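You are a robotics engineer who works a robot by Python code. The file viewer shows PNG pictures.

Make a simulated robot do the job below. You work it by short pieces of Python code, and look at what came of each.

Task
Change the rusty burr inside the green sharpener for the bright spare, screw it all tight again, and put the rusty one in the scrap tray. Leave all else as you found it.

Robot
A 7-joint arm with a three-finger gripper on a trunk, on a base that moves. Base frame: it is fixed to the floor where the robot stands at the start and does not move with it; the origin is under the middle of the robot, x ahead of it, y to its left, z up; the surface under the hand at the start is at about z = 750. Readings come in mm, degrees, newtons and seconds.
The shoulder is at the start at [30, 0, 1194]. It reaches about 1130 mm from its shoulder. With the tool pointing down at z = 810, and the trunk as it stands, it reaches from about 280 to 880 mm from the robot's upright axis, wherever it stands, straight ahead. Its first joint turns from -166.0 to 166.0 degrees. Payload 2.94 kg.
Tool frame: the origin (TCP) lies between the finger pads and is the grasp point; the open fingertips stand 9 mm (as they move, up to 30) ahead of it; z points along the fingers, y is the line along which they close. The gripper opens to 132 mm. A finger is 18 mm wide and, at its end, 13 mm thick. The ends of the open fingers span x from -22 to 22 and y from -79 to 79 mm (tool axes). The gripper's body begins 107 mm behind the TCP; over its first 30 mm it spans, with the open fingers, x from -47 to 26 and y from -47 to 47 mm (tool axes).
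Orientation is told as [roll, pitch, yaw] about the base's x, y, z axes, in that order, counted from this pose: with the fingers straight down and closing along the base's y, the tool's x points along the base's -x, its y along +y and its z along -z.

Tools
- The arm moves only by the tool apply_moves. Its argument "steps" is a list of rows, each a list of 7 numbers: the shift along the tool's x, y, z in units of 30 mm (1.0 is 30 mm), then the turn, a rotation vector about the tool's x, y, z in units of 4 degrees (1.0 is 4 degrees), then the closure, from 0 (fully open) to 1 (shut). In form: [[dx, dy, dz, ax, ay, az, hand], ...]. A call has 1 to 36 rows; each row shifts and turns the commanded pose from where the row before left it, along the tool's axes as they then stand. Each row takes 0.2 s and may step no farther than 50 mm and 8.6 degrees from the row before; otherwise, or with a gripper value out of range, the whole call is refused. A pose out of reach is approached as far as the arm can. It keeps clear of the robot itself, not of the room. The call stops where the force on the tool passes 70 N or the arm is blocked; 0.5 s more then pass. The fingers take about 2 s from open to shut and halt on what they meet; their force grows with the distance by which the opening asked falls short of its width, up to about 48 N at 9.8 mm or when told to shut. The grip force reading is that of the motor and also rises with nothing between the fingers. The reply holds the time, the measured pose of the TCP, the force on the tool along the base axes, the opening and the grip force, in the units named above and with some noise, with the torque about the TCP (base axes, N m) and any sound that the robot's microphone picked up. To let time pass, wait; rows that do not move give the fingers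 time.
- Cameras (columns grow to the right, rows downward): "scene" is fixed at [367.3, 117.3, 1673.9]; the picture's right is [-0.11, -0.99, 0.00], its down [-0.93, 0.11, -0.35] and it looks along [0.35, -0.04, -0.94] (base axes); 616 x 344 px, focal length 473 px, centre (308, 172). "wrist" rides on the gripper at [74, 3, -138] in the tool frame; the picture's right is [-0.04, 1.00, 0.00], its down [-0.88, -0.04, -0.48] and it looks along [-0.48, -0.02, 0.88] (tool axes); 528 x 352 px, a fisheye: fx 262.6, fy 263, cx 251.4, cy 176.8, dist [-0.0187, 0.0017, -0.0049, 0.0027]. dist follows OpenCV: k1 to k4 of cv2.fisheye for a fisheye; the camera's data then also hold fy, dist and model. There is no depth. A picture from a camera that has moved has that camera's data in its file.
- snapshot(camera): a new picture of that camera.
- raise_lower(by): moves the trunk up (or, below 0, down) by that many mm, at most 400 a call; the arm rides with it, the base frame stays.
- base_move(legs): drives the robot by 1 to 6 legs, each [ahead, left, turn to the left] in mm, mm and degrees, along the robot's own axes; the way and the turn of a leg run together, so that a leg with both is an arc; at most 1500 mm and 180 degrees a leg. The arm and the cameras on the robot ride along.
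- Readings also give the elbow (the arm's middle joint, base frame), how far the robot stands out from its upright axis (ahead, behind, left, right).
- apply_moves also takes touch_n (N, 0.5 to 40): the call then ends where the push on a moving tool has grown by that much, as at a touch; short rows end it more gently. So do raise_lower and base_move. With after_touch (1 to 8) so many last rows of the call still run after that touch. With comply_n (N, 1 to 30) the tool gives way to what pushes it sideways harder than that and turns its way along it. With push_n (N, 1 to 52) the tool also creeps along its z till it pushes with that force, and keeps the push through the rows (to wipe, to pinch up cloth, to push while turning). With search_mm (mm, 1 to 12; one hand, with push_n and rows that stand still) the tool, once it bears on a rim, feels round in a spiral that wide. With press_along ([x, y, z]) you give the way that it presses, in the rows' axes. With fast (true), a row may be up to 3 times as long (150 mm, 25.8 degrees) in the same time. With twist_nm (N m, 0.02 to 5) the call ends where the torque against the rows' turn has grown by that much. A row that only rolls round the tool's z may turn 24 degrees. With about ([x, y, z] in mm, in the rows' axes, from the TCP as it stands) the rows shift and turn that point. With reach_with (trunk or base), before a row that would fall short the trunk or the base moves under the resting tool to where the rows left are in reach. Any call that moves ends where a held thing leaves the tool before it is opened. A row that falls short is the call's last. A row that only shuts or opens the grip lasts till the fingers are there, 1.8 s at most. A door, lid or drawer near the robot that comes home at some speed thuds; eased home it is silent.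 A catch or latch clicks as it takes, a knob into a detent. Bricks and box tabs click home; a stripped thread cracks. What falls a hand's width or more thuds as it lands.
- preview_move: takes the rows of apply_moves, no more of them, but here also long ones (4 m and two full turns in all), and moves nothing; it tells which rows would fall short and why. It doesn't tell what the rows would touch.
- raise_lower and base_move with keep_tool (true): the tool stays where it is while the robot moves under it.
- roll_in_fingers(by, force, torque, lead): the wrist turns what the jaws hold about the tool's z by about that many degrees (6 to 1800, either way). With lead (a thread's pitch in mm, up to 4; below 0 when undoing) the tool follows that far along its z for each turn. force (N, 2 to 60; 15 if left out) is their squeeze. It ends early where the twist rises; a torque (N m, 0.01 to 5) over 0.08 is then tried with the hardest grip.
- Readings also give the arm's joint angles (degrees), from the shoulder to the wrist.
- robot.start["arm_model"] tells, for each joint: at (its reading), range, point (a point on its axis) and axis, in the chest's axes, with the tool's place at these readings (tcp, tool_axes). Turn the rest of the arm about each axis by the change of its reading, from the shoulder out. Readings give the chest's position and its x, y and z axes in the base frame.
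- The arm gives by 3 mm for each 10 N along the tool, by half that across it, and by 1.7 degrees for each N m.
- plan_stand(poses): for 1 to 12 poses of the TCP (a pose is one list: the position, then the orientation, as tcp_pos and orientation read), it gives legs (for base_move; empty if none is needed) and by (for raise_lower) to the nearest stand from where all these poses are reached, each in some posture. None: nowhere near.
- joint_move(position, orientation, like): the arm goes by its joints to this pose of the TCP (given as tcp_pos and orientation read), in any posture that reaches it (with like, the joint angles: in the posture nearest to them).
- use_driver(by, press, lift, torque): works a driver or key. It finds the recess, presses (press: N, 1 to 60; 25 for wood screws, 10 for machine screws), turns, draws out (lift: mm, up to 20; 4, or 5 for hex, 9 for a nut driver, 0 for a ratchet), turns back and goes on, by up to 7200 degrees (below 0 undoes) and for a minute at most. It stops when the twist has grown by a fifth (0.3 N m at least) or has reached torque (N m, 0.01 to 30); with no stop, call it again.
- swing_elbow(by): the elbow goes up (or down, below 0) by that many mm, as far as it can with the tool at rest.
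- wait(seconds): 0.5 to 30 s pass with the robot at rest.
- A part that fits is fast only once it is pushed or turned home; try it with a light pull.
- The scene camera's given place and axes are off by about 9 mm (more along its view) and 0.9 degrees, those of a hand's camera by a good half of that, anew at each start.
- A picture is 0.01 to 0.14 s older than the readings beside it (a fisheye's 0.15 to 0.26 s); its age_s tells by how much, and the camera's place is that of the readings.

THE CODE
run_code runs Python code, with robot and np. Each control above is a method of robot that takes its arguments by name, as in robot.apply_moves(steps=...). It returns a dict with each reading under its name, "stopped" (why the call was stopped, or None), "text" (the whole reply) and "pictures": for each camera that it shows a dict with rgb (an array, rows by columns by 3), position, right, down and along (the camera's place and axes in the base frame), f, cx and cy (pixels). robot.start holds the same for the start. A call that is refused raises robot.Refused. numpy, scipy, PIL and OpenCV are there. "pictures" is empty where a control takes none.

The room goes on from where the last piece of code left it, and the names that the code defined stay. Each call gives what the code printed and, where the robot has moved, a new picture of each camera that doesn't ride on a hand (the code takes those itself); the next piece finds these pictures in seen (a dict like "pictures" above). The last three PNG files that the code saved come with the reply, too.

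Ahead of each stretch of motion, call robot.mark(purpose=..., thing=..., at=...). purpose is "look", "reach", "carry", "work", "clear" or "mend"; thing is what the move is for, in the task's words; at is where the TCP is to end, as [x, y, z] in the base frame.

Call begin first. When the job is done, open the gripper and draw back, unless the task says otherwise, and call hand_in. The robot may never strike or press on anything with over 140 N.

Request:
begin()

```text
The code runs in /workdir/runs/start0.
time: 0.0
tcp_pos: [530.4, -133.3, 1002.5]
orientation: [0.0, 0.1, 0.1]
contact_force: [-0.1, 0.2, -0.6]
ft_torque: [0.02, 0.03, 0.01]
gripper_width: 132.0
grip_force: 0.0
joint angles: [14.9, 11.0, 27.8, 101.0, 0.1, 40.1, -14.9]
elbow: [238.7, -54.8, 1560.4]
trunk travel left (down, up): [-258.0, 282.0]
robot x, y, heading: [3.2, -1.2, 0.0]
stands out: [593.0, 270.0, 273.0, 270.0]
chest position: [5.8, 0.3, 1192.4]
chest axes: [[1.0, 0.0, -0.0042], [0.0, 1.0, 0.0], [0.0042, 0.0, 1.0]]
at 0 s; pictures: scene
```

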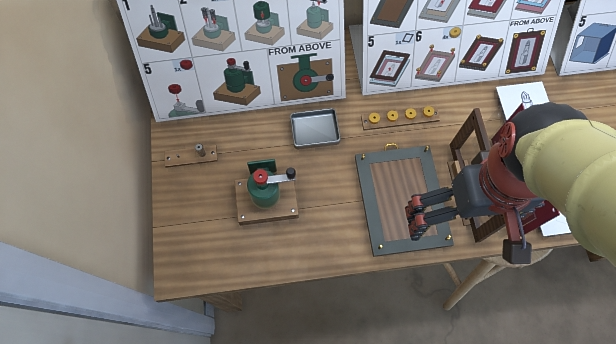

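```python
from PIL import Image
import cv2
print(robot.start.keys())
print(robot.start['arm_model'])
s=robot.snapshot(camera='scene'); w=robot.snapshot(camera='wrist')
print(s['text']);print(w['text'])
sc=s['pictures']['scene']; wr=w['pictures']['wrist']
print({k:v for k,v in sc.items() if k!='rgb'});print({k:v for k,v in wr.items() if k!='rgb'})
def sv(p,name,box=None,k=3):
    im=Image.fromarray(p['rgb'] if isinstance(p,dict) else p)
    if box: im=im.crop(box)
    im=im.resize((int(im.width*k),int(im.height*k)),Image.BICUBIC); im.save(name)
sv(sc,'a.png',(110,0,360,130),6)
sv(sc,'b.png',(150,100,360,240),7)
sv(wr,'c.png',None,2)
```

```text
dict_keys(['stopped', 'text', 'time', 'tcp_pos', 'orientation', 'contact_force', 'ft_torque', 'gripper_width', 'grip_force', 'joint angles', 'elbow', 'trunk travel left (down, up)', 'robot x, y, heading', 'stands out', 'chest position', 'chest axes', 'pictures', 'arm_model'])
{'at': [14.89, 10.99, 27.82, 100.95, 0.07, 40.06, -14.95], 'range': [[-164.0, 164.0], [-84.0, 118.0], [-26.0, 95.0], [2.0, 147.0], [-164.0, 164.0], [-115.0, 115.0], [-172.0, 172.0]], 'point': [[25.7, 0.0, -176.8], [25.0, 0.1, 1.2], [65.2, -10.9, 220.9], [231.3, -55.2, 369.7], [344.8, -85.3, 296.2], [520.9, -131.9, 82.7], [521.4, -131.9, 12.7]], 'axis': [[0.0042, 0.0, -1.0], [0.257, 0.9664, 0.001], [0.257, 0.9664, 0.001], [0.257, 0.9664, 0.001], [0.6274, -0.1661, -0.7608], [0.2579, 0.9662, 0.0018], [0.0074, -0.0001, -1.0]], 'slides': [False, False, False, False, False, False, False], 'tcp': [522.9, -132.0, -185.3], 'tool_axes': [[-1.0, -0.0001, -0.0074], [-0.0001, 1.0, -0.0001], [0.0074, -0.0001, -1.0]]}
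taken
taken
{'position': array([ 367.3,  117.3, 1673.9]), 'right': array([-0.1144, -0.9934,  0.    ]), 'down': array([-0.9302,  0.1072, -0.351 ]), 'along': array([ 0.3487, -0.0402, -0.9364]), 'f': 472.6, 'cx': 308.0, 'cy': 172.0, 'age_s': 0.028}
{'position': array([ 458.5, -128.7, 1139.4]), 'right': array([4.360e-02, 9.991e-01, 1.000e-04]), 'down': array([ 0.88  , -0.0384,  0.4735]), 'along': array([ 0.473 , -0.0205, -0.8808]), 'f': 262.6, 'cx': 251.4, 'cy': 176.8, 'fy': 263.0, 'dist': array([-0.0187,  0.0017, -0.0049,  0.0027]), 'model': 'fisheye', 'age_s': 0.212}
at 0 s; pictures: a.png, b.png, c.png
```

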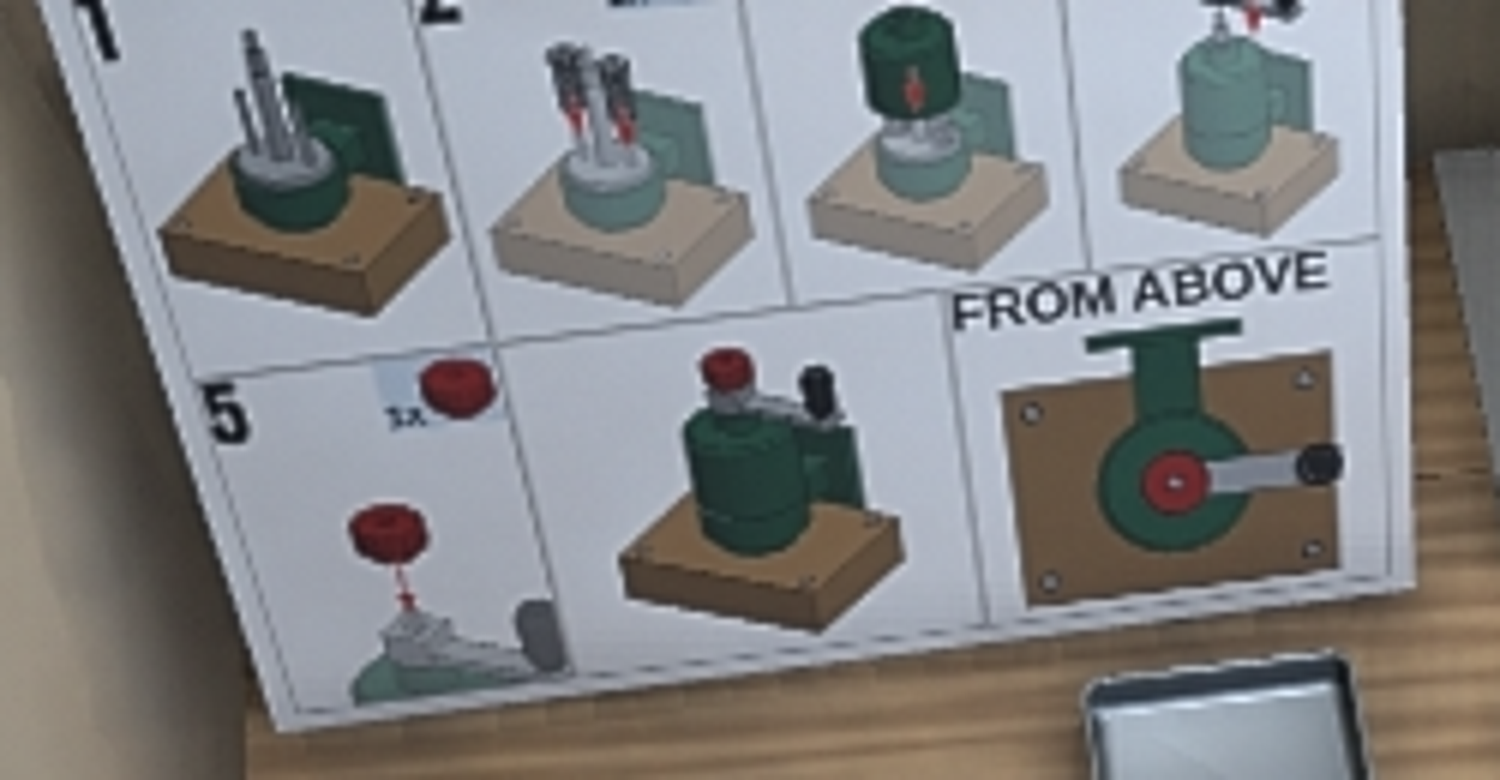

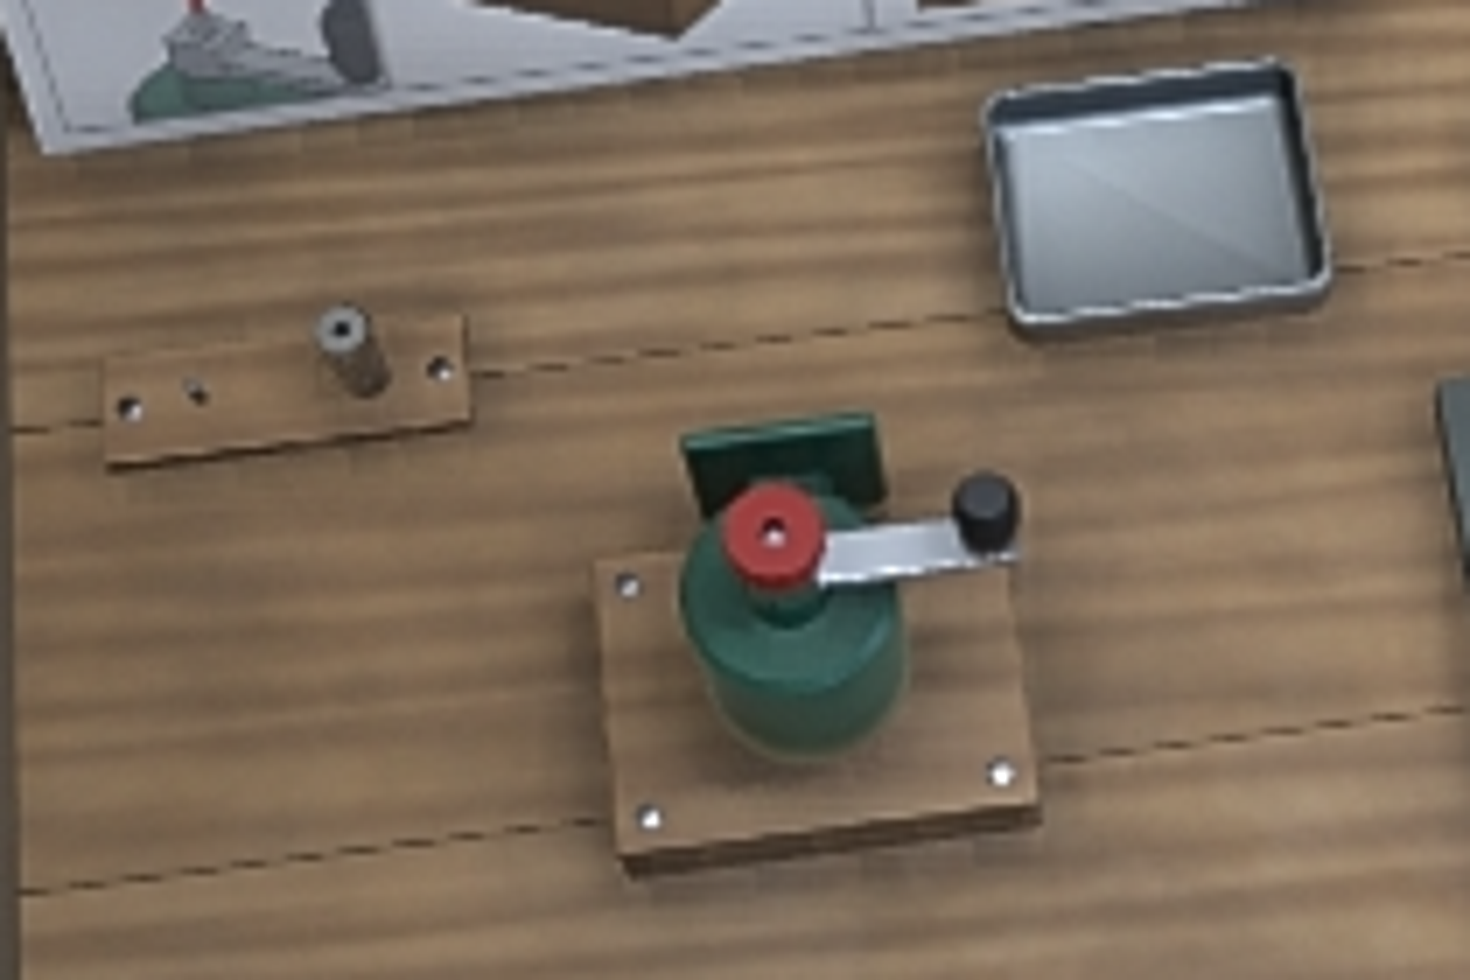

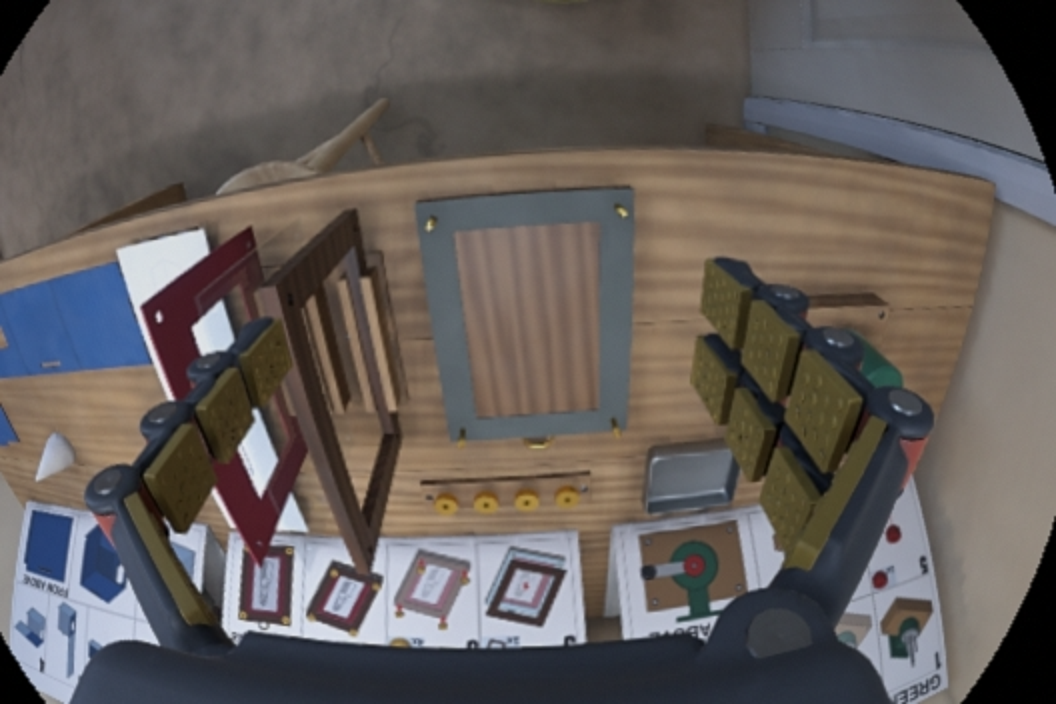

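```python
from scipy.spatial.transform import Rotation as Rot
def ray(p,u,v):
    if p.get('model')=='fisheye':
        K=np.array([[p['f'],0,p['cx']],[0,p['fy'],p['cy']],[0,0,1.]])
        x,y=cv2.fisheye.undistortPoints(np.array([[[u,v]]],float),K,np.array(p['dist'],float))[0,0]
    else:
        x=(u-p['cx'])/p['f']; y=(v-p['cy'])/p['f']
    d=np.array(p['along'])+x*np.array(p['right'])+y*np.array(p['down'])
    return np.array(p['position'],float),d/np.linalg.norm(d)
def onz(p,u,v,z):
    o,d=ray(p,u,v); return o+d*(z-o[2])/d[2]
def proj(p,X):
    X=np.atleast_2d(np.array(X,float))-p['position']
    c=np.stack([X@p['right'],X@p['down'],X@p['along']],1)
    if p.get('model')=='fisheye':
        r=np.hypot(c[:,0],c[:,1]); th=np.arctan2(r,c[:,2]); k=p['dist']
        td=th*(1+k[0]*th**2+k[1]*th**4+k[2]*th**6+k[3]*th**8)
        s=td/np.maximum(r,1e-9)
        return np.stack([p['cx']+p['f']*c[:,0]*s,p['cy']+p['fy']*c[:,1]*s],1)
    return np.stack([p['cx']+p['f']*c[:,0]/c[:,2],p['cy']+p['f']*c[:,1]/c[:,2]],1)
def tri(obs):
    A=np.zeros((3,3));b=np.zeros(3);R=[]
    for p,u,v in obs:
        o,d=ray(p,u,v);M=np.eye(3)-np.outer(d,d);A+=M;b+=M@o;R.append((o,M))
    X=np.linalg.solve(A,b)
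    return X,[float(np.linalg.norm(M@(X-o))) for o,M in R]
def snap(cam,n=6):
    ps=[robot.snapshot(camera=cam)['pictures'][cam] for i in range(n)]
    p=dict(ps[-1]); p['rgb']=np.clip(np.mean([q['rgb'].astype(float) for q in ps],0)+.5,0,255).astype(np.uint8)
    for k in ['position','right','down','along']: p[k]=np.mean([q[k] for q in ps],0)
    return p
np.set_printoptions(precision=2,suppress=True)
S0=snap('scene',12); W0=snap('wrist',12)
for n,(u,v,z) in dict(sc1=(239.5,183.7,770),sc2=(242.8,216.8,770),sc3=(293,210.5,770),bl=(240,225,750),br=(298.5,217.5,750),nut=(260.5,176,880),knob=(291,171.5,890),spare=(198.7,147,800),spareb=(202,153.5,758),peg=(178.4,156.5,758),tray=(315,128,760),tabl=(155,300,750),sheetl=(156,122,750),sheetr=(345,98,750),fr1=(357,153,755),fr2=(373,256,755)).items():
    print(n,onz(S0,u,v,z))
sv(S0,'a.png',(220,145,320,235),10)
sv(S0,'b.png',(110,0,360,130),6)
sv(np.ascontiguousarray(W0['rgb'][::-1,::-1]),'c.png',(40,0,240,130),7)
```

```text
sc1 [694.64 219.1  770.  ]
sc2 [624.86 217.05 770.  ]
sc3 [626.34 117.36 770.  ]
bl [614.28 225.96 750.  ]
br [616.27 107.86 750.  ]
nut [665.06 168.47 880.  ]
knob [663.6  113.46 890.  ]
spare [771.35 292.38 800.  ]
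spareb [775.06 294.41 758.  ]
peg [773.89 343.78 758.  ]
tray [805.79  51.67 760.  ]
tabl [487.15 395.36 750.  ]
sheetl [864.46 392.6  750.  ]
sheetr [876.08 -23.95 750.  ]
fr1 [740.16 -29.67 755.  ]
fr2 [521.52 -27.86 755.  ]
at 0 s; pictures: a.png, b.png, c.png
```

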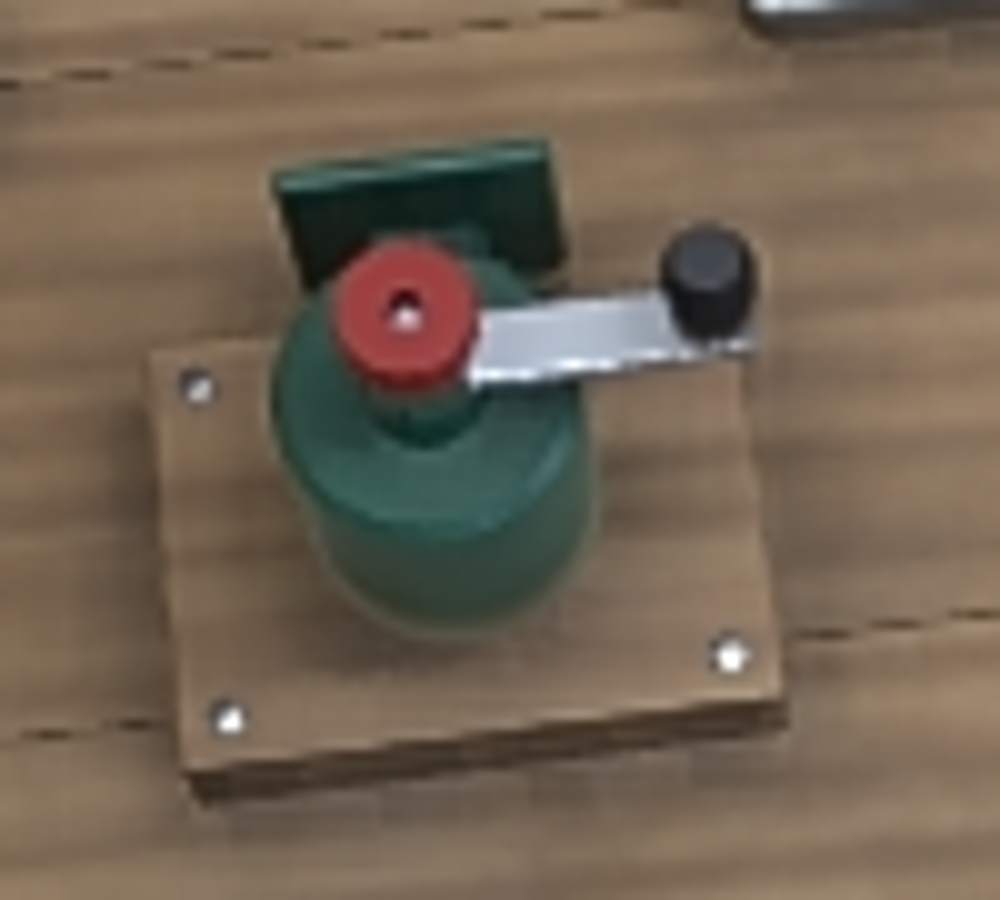

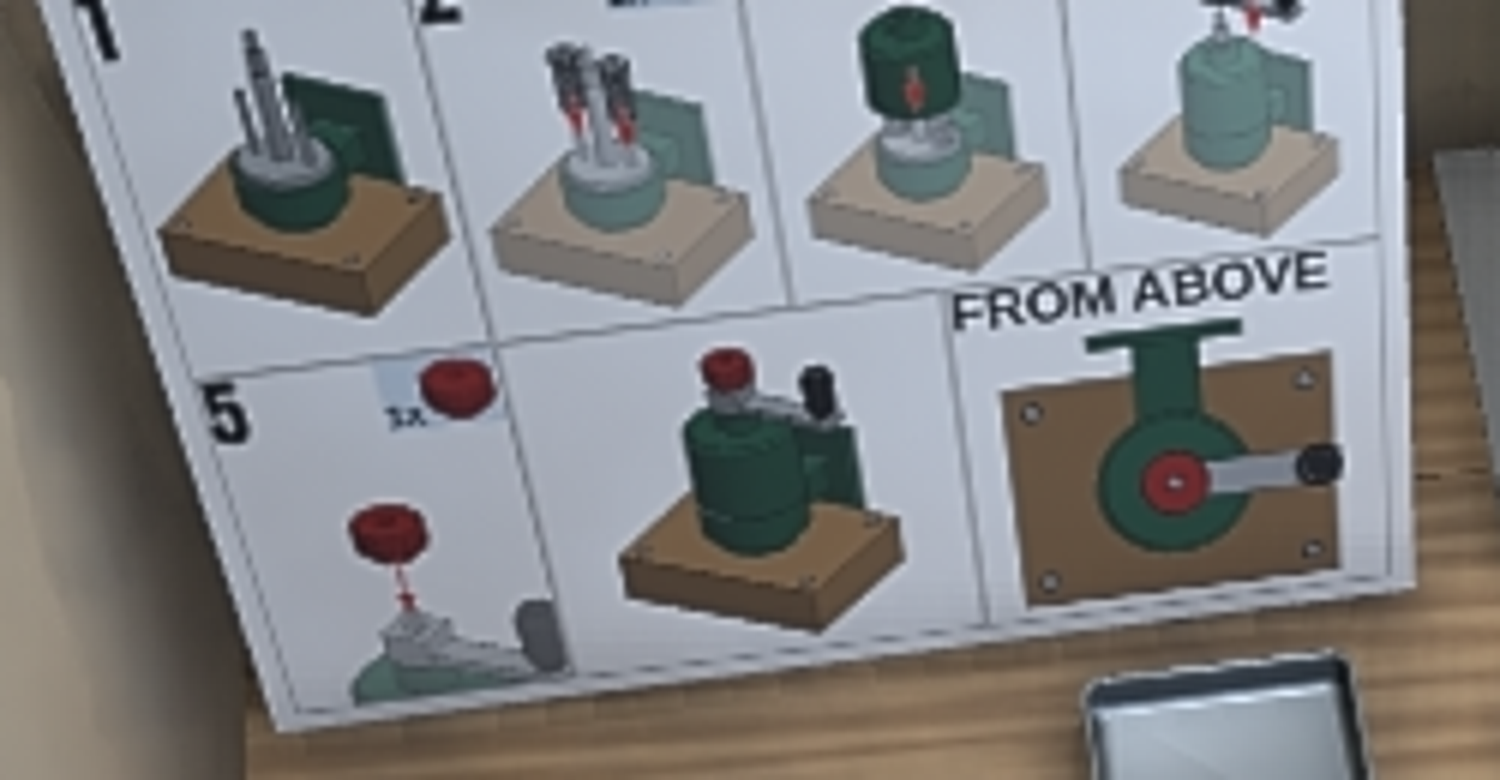

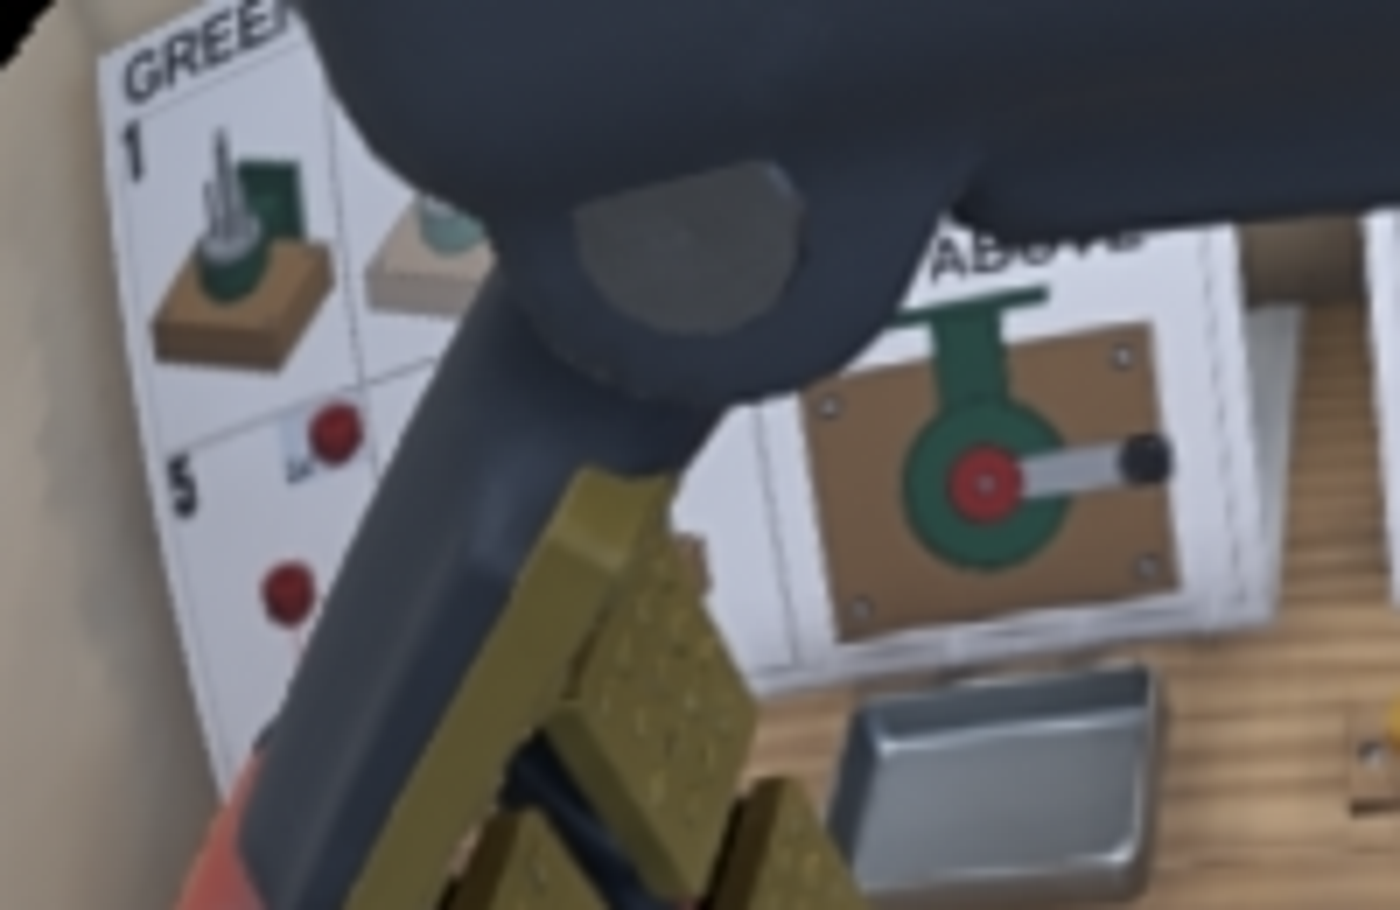

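```python
R0=np.diag([-1.,1,-1])
def Rof(o): return Rot.from_euler('xyz',o,degrees=True).as_matrix()@R0
last=robot.start; HAND=0.0
def clos(w): return float(np.clip(1-w/132,0,1))
def show(r):
    print({k:r.get(k) for k in ['time','tcp_pos','orientation','contact_force','ft_torque','gripper_width','grip_force','stopped']})
    for l in r['text'].split('\n'):
        if not any(l.startswith(k) for k in ['time','tcp_pos','orientation','contact_force','ft_torque','gripper_width','grip_force','elbow','trunk','robot x','stands','chest']): print('  ',l)
def plan(pts,ori=None,hand=None,v=35,w=7.,p0=None,o0=None,hand_by=1.0):
    p0=np.array(last['tcp_pos'] if p0 is None else p0,float); Ra=Rof(last['orientation'] if o0 is None else o0)
    Rb=Ra if ori is None else Rof(ori)
    P=[p0]+[np.array(p,float) for p in (pts if np.ndim(pts)==2 else [pts])]
    # rounded corners
    D=[P[0]]
    for i in range(1,len(P)-1):
        a,b,c=P[i-1],P[i],P[i+1]; la,lc=np.linalg.norm(b-a),np.linalg.norm(c-b)
        r=min(20,la*.45,lc*.45); q0=b+(a-b)/la*r; q1=b+(c-b)/lc*r
        for t in np.linspace(0,1,9): D.append((1-t)**2*q0+2*t*(1-t)*b+t*t*q1)
    D.append(P[-1]); D=np.array(D)
    s=np.r_[0,np.cumsum(np.linalg.norm(np.diff(D,axis=0),axis=1))]; L=s[-1]
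    rv=Rot.from_matrix(Ra.T@Rb).as_rotvec(); ang=np.degrees(np.linalg.norm(rv))
    n=1
    while True:
        k=np.arange(n); wt=np.minimum(1,np.minimum((k+1)/2.5,(n-k)/2.5)); wt/=wt.sum()
        if wt.max()*L<=v and wt.max()*ang<=w: break
        n+=1
    T=np.cumsum(wt); rows=[]; pp=p0; Rp=Ra
    for t in T:
        p=np.array([np.interp(t*L,s,D[:,j]) for j in range(3)]); Rn=Ra@Rot.from_rotvec(rv*t).as_matrix()
        h=HAND if hand is None else hand
        rows.append([*(Rp.T@(p-pp)/30),*(np.degrees(Rot.from_matrix(Rp.T@Rn).as_rotvec())/4),h]); pp=p;Rp=Rn
    return [[float(x) for x in r] for r in rows]
def do(rows,quiet=False,**kw):
    global last,HAND
    last=robot.apply_moves(steps=rows,**kw); HAND=rows[-1][6]
    if not quiet: show(last)
    return last
def go(pts,ori=None,hand=None,v=35,w=7.,still=0,p0=None,o0=None,**kw):
    rows=plan(pts,ori,hand,v,w,p0,o0)
    rows+= [[0,0,0,0,0,0,rows[-1][6]]]*still
    return do(rows,**kw)
VW={}
def look(name,n=8):
    p=snap('wrist',n); p['tcp']=np.array(last['tcp_pos']); p['ori']=np.array(last['orientation']); p['w']=last['gripper_width']; VW[name]=p; return p
W0['tcp']=np.array(last['tcp_pos']); W0['ori']=np.array(last['orientation']); W0['w']=132; VW['0']=W0
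robot.mark(purpose='reach',thing='red nut of the green sharpener',at=[659,168,915])
go([610,75,998],[0,0,-40],hand=clos(90),v=40)
W1=look('1'); sv(W1,'a.png',None,2.5)
print(last['pictures'].keys())
```

```text
{'time': 2.9, 'tcp_pos': [609.4, 74.7, 999.0], 'orientation': [0.0, 0.0, -40.2], 'contact_force': [-0.7, -0.5, 0.0], 'ft_torque': [-0.02, 0.01, 0.05], 'gripper_width': 90.4, 'grip_force': 0.1, 'stopped': None}
   joint angles: [-7.3, 19.0, 25.5, 90.9, 0.1, 44.4, 47.5]
   joints allow a turn about the tool's z of: [120.0, -220.0]
dict_keys([])
at 3 s; pictures: scene, a.png
```

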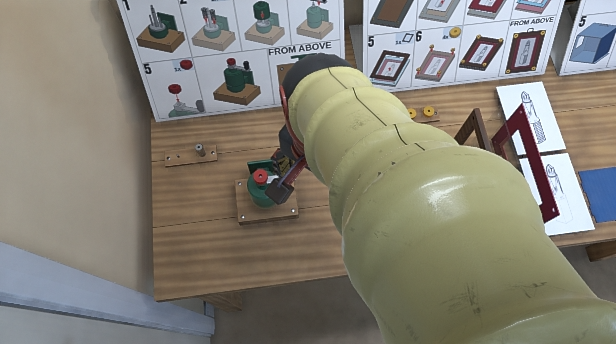

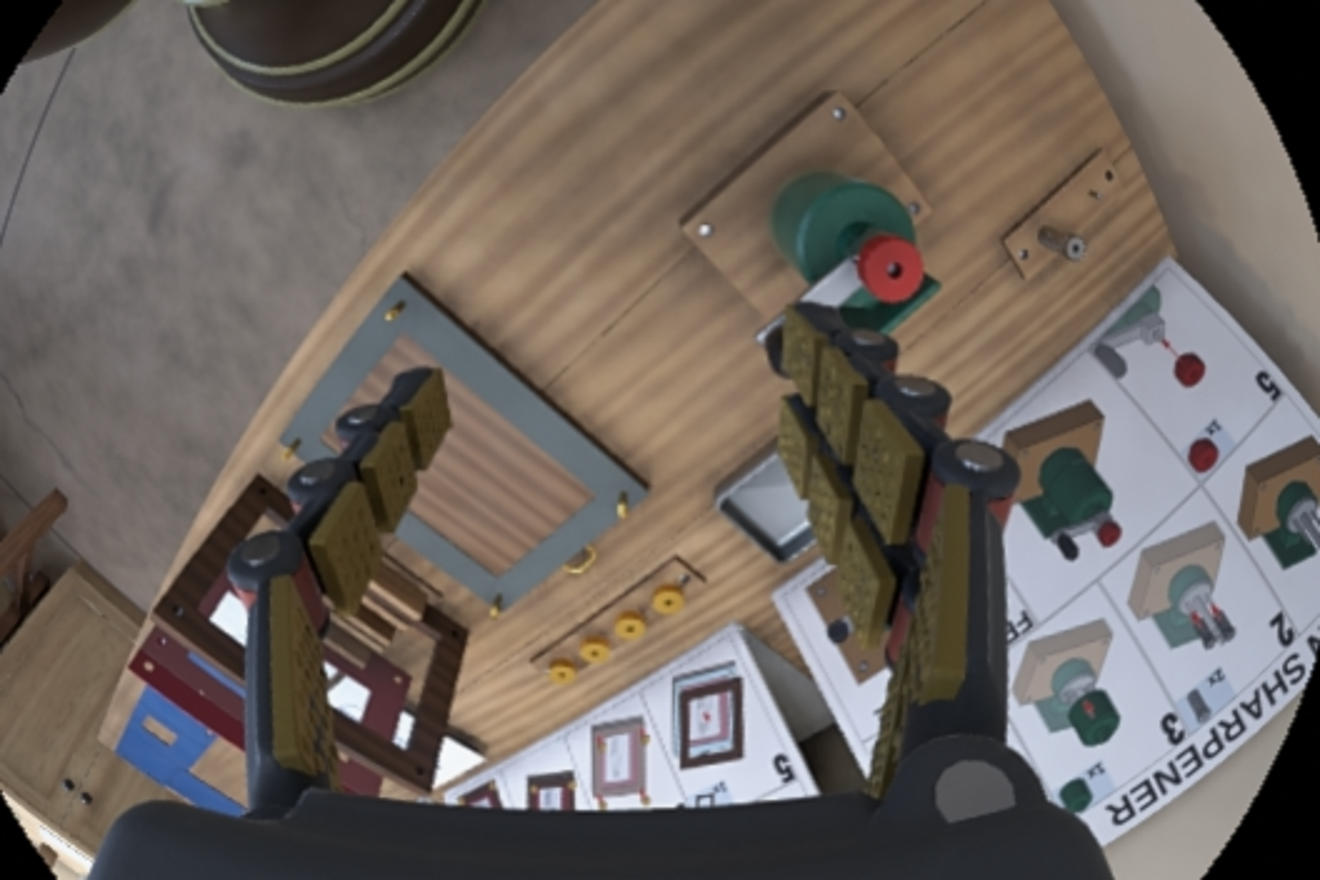

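```python
print(tri([(S0,260.5,175.7),(W1,894/2.5-.5,270/2.5-.5)]))
print(tri([(S0,242.4,216.3),(W1,839/2.5-.5,113/2.5-.5)]))
print(tri([(S0,292.5,210.0),(W1,705/2.5-.5,230/2.5-.5)]))
print(tri([(S0,198.2,146.5),(W1,1076/2.5-.5,247/2.5-.5)]))
def virt(p,X,half=60,size=900,up=None,name=None):
    # pinhole view about point X; half = half-width in mm at X
    o=np.array(p['position']); a=np.array(X,float)-o; d=np.linalg.norm(a); a/=d
    up=np.array([0,0,1.]) if up is None else np.array(up,float)
    r=np.cross(a,up); r/=np.linalg.norm(r); dn=np.cross(a,r)
    f=size/2/(half/d); c=(size-1)/2
    uu,vv=np.meshgrid(np.arange(size),np.arange(size))
    P=o+d*(a+((uu-c)/f)[...,None]*r+((vv-c)/f)[...,None]*dn)
    m=proj(p,P.reshape(-1,3)).reshape(size,size,2).astype(np.float32)
    im=cv2.remap(p['rgb'],m[...,0],m[...,1],cv2.INTER_CUBIC)
    q=dict(rgb=im,position=o,right=r,down=dn,along=a,f=f,cx=c,cy=c)
    if name: Image.fromarray(im).save(name)
    return q
virt(W1,[930,230,900],230,1100,name='a.png');virt(W1,[659,168,840],90,900,name='b.png');virt(W1,[775,310,770],60,800,name='c.png');
```

```text
(array([657.6 , 165.17, 907.66]), [2.6865288686813322, 2.6865288686815005])
(array([628.14, 218.72, 763.99]), [0.5139347891716969, 0.5139347891717466])
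(array([632.17, 115.88, 756.91]), [2.533098346718139, 2.5330983467181896])
(array([772.5 , 292.71, 801.57]), [0.701096855655069, 0.7010968556551478])
at 3 s; pictures: a.png, b.png, c.png
```

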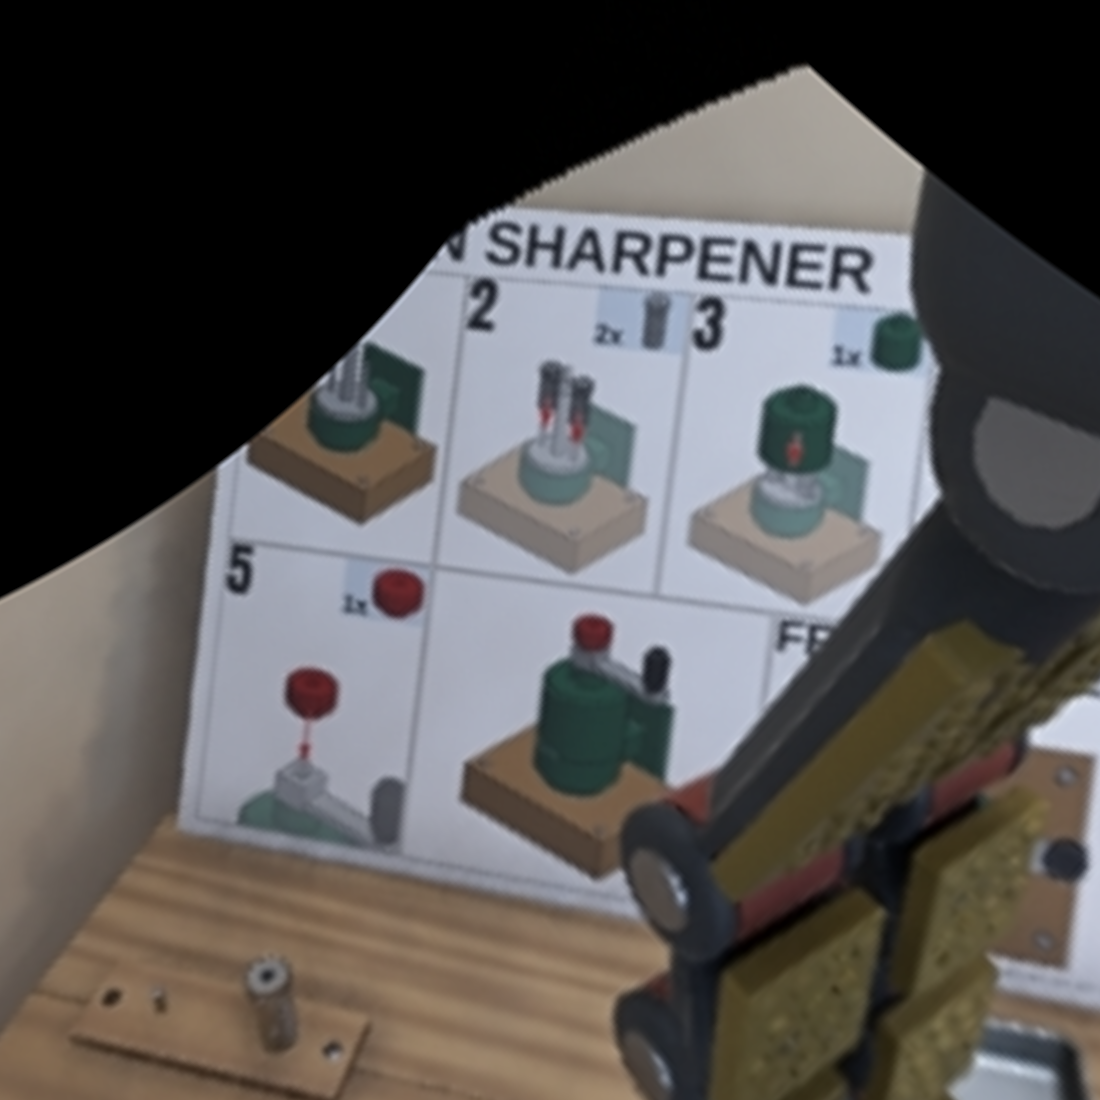

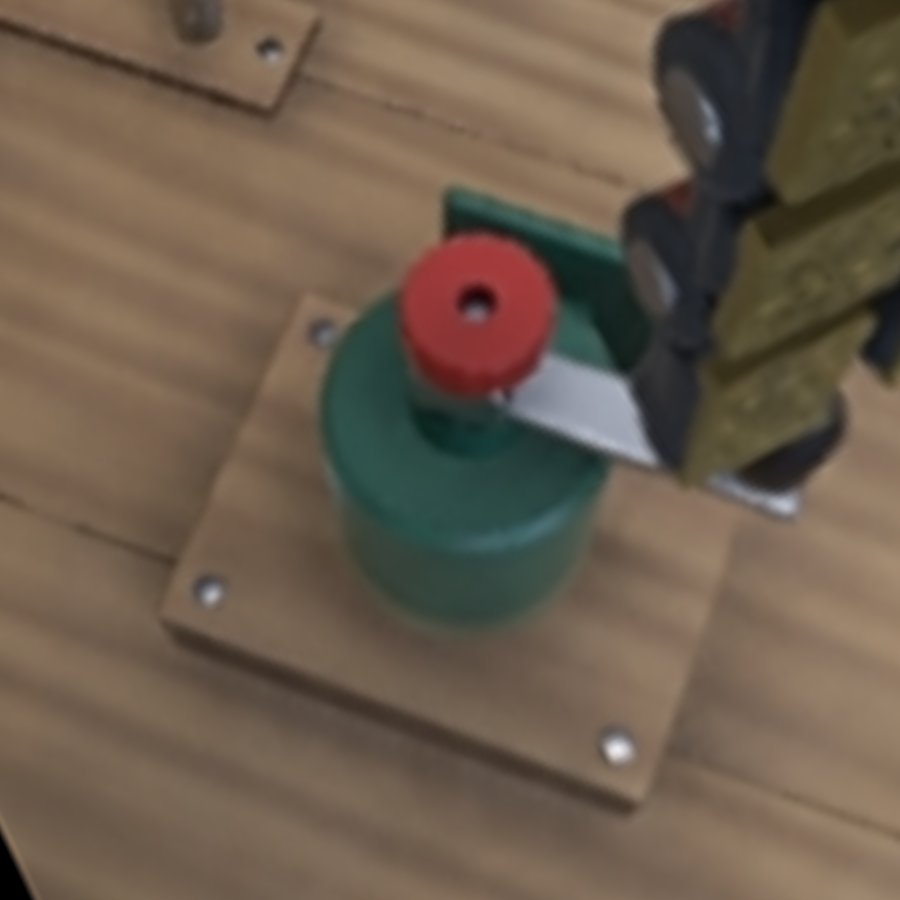

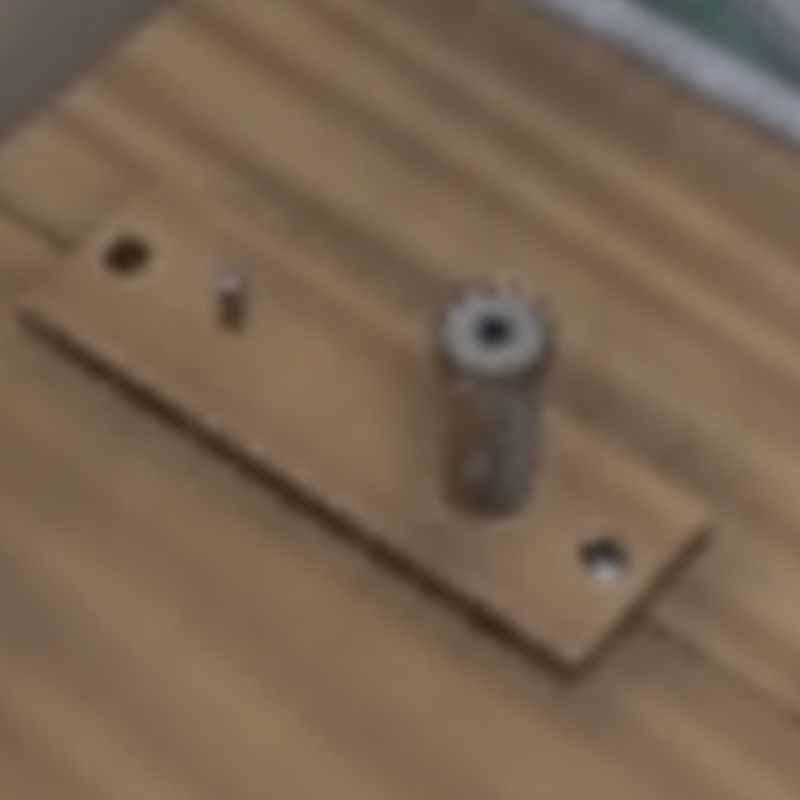

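```python
S1=snap('scene',8)
go([659,167,965],[0,0,-90],hand=clos(48),v=30)
W2=look('2'); sv(W2,'a.png',None,2.5)
```

```text
{'time': 5.1, 'tcp_pos': [659.8, 167.8, 963.2], 'orientation': [0.1, 0.1, -89.9], 'contact_force': [-0.4, 0.2, -0.1], 'ft_torque': [0.03, -0.01, 0.02], 'gripper_width': 47.9, 'grip_force': 0.1, 'stopped': None}
   joint angles: [-14.9, 29.5, 23.6, 80.1, 0.1, 46.3, 104.7]
   joints allow a turn about the tool's z of: [60.0, -270.0]
at 5 s; pictures: scene, a.png
```

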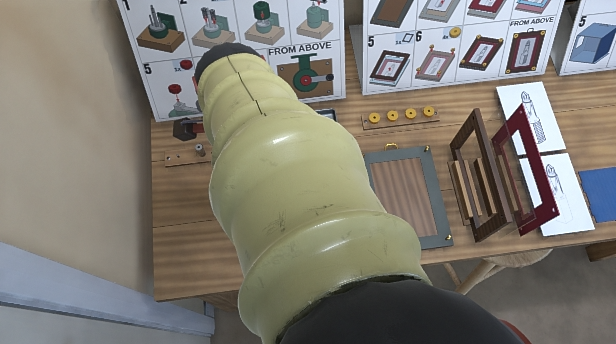

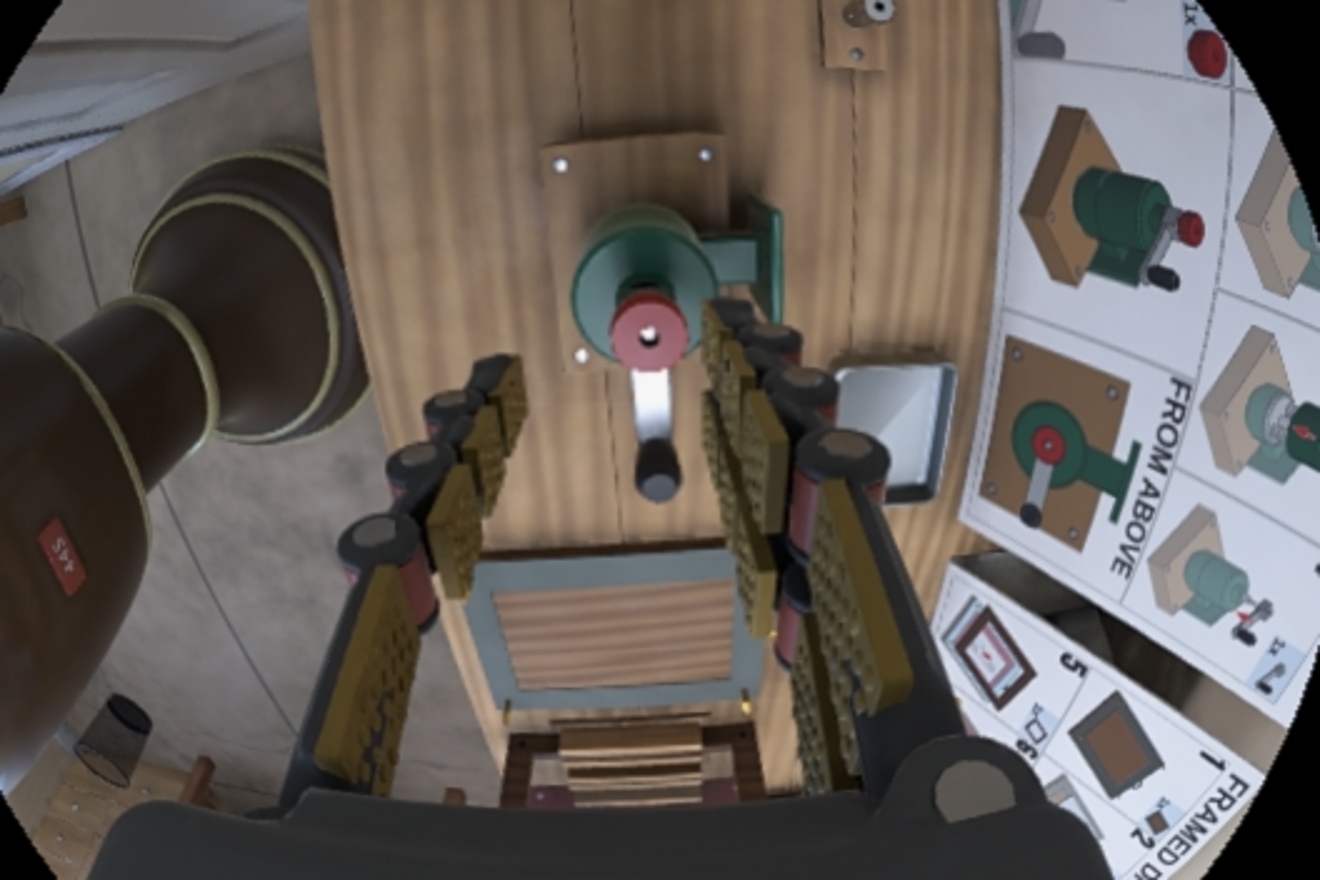

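```python
from scipy.optimize import least_squares
def ortho(p,O,U,V,nu,nv,res):
    uu,vv=np.meshgrid(np.arange(nu),np.arange(nv))
    P=np.array(O,float)+uu[...,None]*res*np.array(U,float)+vv[...,None]*res*np.array(V,float)
    m=proj(p,P.reshape(-1,3)).reshape(nv,nu,2).astype(np.float32)
    return cv2.remap(p['rgb'],m[...,0],m[...,1],cv2.INTER_CUBIC)
f=lambda u,v,k:(u/k-.5,v/k-.5)
print('red nut in panel6',tri([(S0,110+727/6-.5,367/6-.5),(W1,*f(1108,534,2.5)),(W2,*f(1191,229,2.5))]))
print('sheet br',tri([(S0,110+1413/6-.5,585/6-.5),(W1,*f(773,594,2.5)),(W2,*f(961,519,2.5))]))
print('1x nut',tri([(S0,110+458/6-.5,388/6-.5),(W1,*f(1203,455,2.5)),(W2,*f(1207,54,2.5))]))
print('sheet bl',tri([(S0,110+278/6-.5,730/6-.5),(W1,*f(1170,257,2.5))]))
print('nut',tri([(W1,*f(894,270,2.5)),(W2,*f(649,337,2.5))]))
print('A',tri([(W1,*f(839,113,2.5)),(W2,*f(561,165,2.5))]))
print('C',tri([(W1,*f(705,230,2.5)),(W2,*f(582,356,2.5))]))
ims=[ortho(p,[900,400,750],[0,-1,0],[-1,0,0],700,450,1) for p in (S0,W0,W1,W2)]
Image.fromarray(np.vstack([np.hstack(ims[:2]),np.hstack(ims[2:])])).save('a.png')
for p in (W0,W1,W2):
    R=Rof(p['ori']); print(R.T@(p['position']-p['tcp']), np.round(R.T@p['right'],4).tolist(),np.round(R.T@p['down'],4).tolist(),np.round(R.T@p['along'],4).tolist())
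for i in range(4):
    q=robot.snapshot(camera='wrist');print(q.keys(),q['pictures']['wrist']['position'],q['pictures']['wrist']['along'].tolist())
```

```text
red nut in panel6 (array([931.73, 212.77, 859.64]), [4.855087048260125, 2.3767802077541984, 6.6081424616795115])
sheet br (array([889.06, -25.04, 745.58]), [7.049425703432445, 1.3954058547000876, 6.6621509400288765])
1x nut (array([923.06, 300.  , 871.99]), [3.3344380457337617, 2.886135794005688, 6.051350654879313])
sheet bl (array([856.89, 387.3 , 768.44]), [0.34048978719308703, 0.34048978719287404])
nut (array([667.48, 167.04, 890.16]), [0.5276642439243185, 0.5276642439240188])
A (array([628.52, 219.01, 764.17]), [0.035226288110655736, 0.03522628811077475])
C (array([632.14, 113.54, 762.28]), [0.18389837790386526, 0.18389837790382405])
[  72.13    4.73 -136.77] [-0.0453, 0.999, -0.0002] [-0.8791, -0.0399, -0.475] [-0.4745, -0.0213, 0.88]
[  72.81    4.2  -137.6 ] [-0.0444, 0.999, 0.0002] [-0.8799, -0.039, -0.4736] [-0.4732, -0.0211, 0.8808]
[  73.64    3.47 -138.57] [-0.0439, 0.999, -0.0018] [-0.8777, -0.0395, -0.4775] [-0.4771, -0.0194, 0.8786]
dict_keys(['stopped', 'text', 'taken', 'pictures']) [ 662.9  241.2 1101.9] [-0.017, -0.4756, -0.8795]
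dict_keys(['stopped', 'text', 'taken', 'pictures']) [ 662.9  241.2 1101.9] [-0.017, -0.4756, -0.8795]
dict_keys(['stopped', 'text', 'taken', 'pictures']) [ 662.9  241.2 1101.9] [-0.017, -0.4756, -0.8795]
dict_keys(['stopped', 'text', 'taken', 'pictures']) [ 662.9  241.2 1101.9] [-0.017, -0.4756, -0.8795]
at 5 s; pictures: a.png
```

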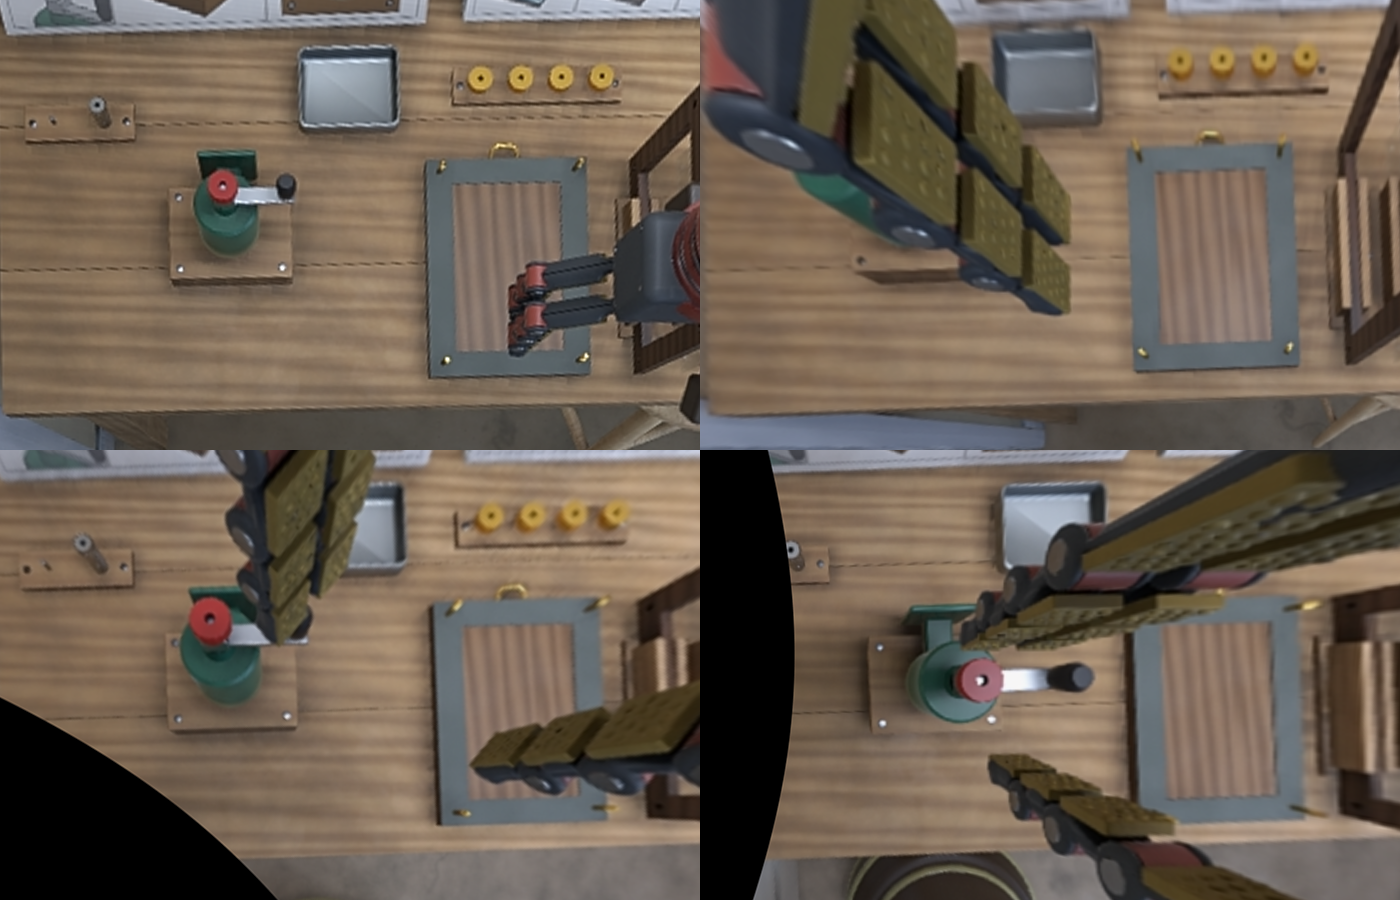

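```python
RD=[]
for i in range(3):
    r=robot.wait(seconds=0.5); q=robot.snapshot(camera='wrist')['pictures']['wrist']
    print(r['tcp_pos'],r['orientation'],r['joint angles'],r['chest position'],r['contact_force'],q['position'],q['along'].tolist(),q['right'].tolist()); RD.append((r,q))
print(robot.preview_move(steps=[[0,0,0.1,0,0,0,HAND]]))
```

```text
[660.2, 168.2, 963.0] [0.0, 0.0, -89.9] [-14.9, 29.6, 23.5, 80.0, 0.0, 46.4, 104.8] [6.7, 3.3, 1193.4] [0.0, 0.2, 0.2] [ 663.4  241.7 1101.6] [-0.0178, -0.4763, -0.8791] [0.9991, -0.0418, 0.0024]
[660.3, 168.1, 962.9] [0.0, 0.0, -89.9] [-14.9, 29.6, 23.5, 80.0, 0.0, 46.4, 104.8] [6.7, 3.3, 1193.4] [0.0, 0.8, 0.3] [ 663.1  241.8 1101.2] [-0.0177, -0.4757, -0.8795] [0.9992, -0.0396, 0.0014]
[660.2, 168.1, 962.9] [0.0, 0.0, -89.9] [-14.9, 29.6, 23.5, 80.0, 0.0, 46.4, 104.8] [6.7, 3.3, 1193.4] [-1.3, -0.2, 0.5] [ 663.1  241.7 1101.2] [-0.0177, -0.4757, -0.8795] [0.9992, -0.0396, 0.0014]
{'stopped': None, 'text': 'every row is in reach', 'every row is in reach': '', 'pictures': {}}
at 7 s; pictures: scene
```

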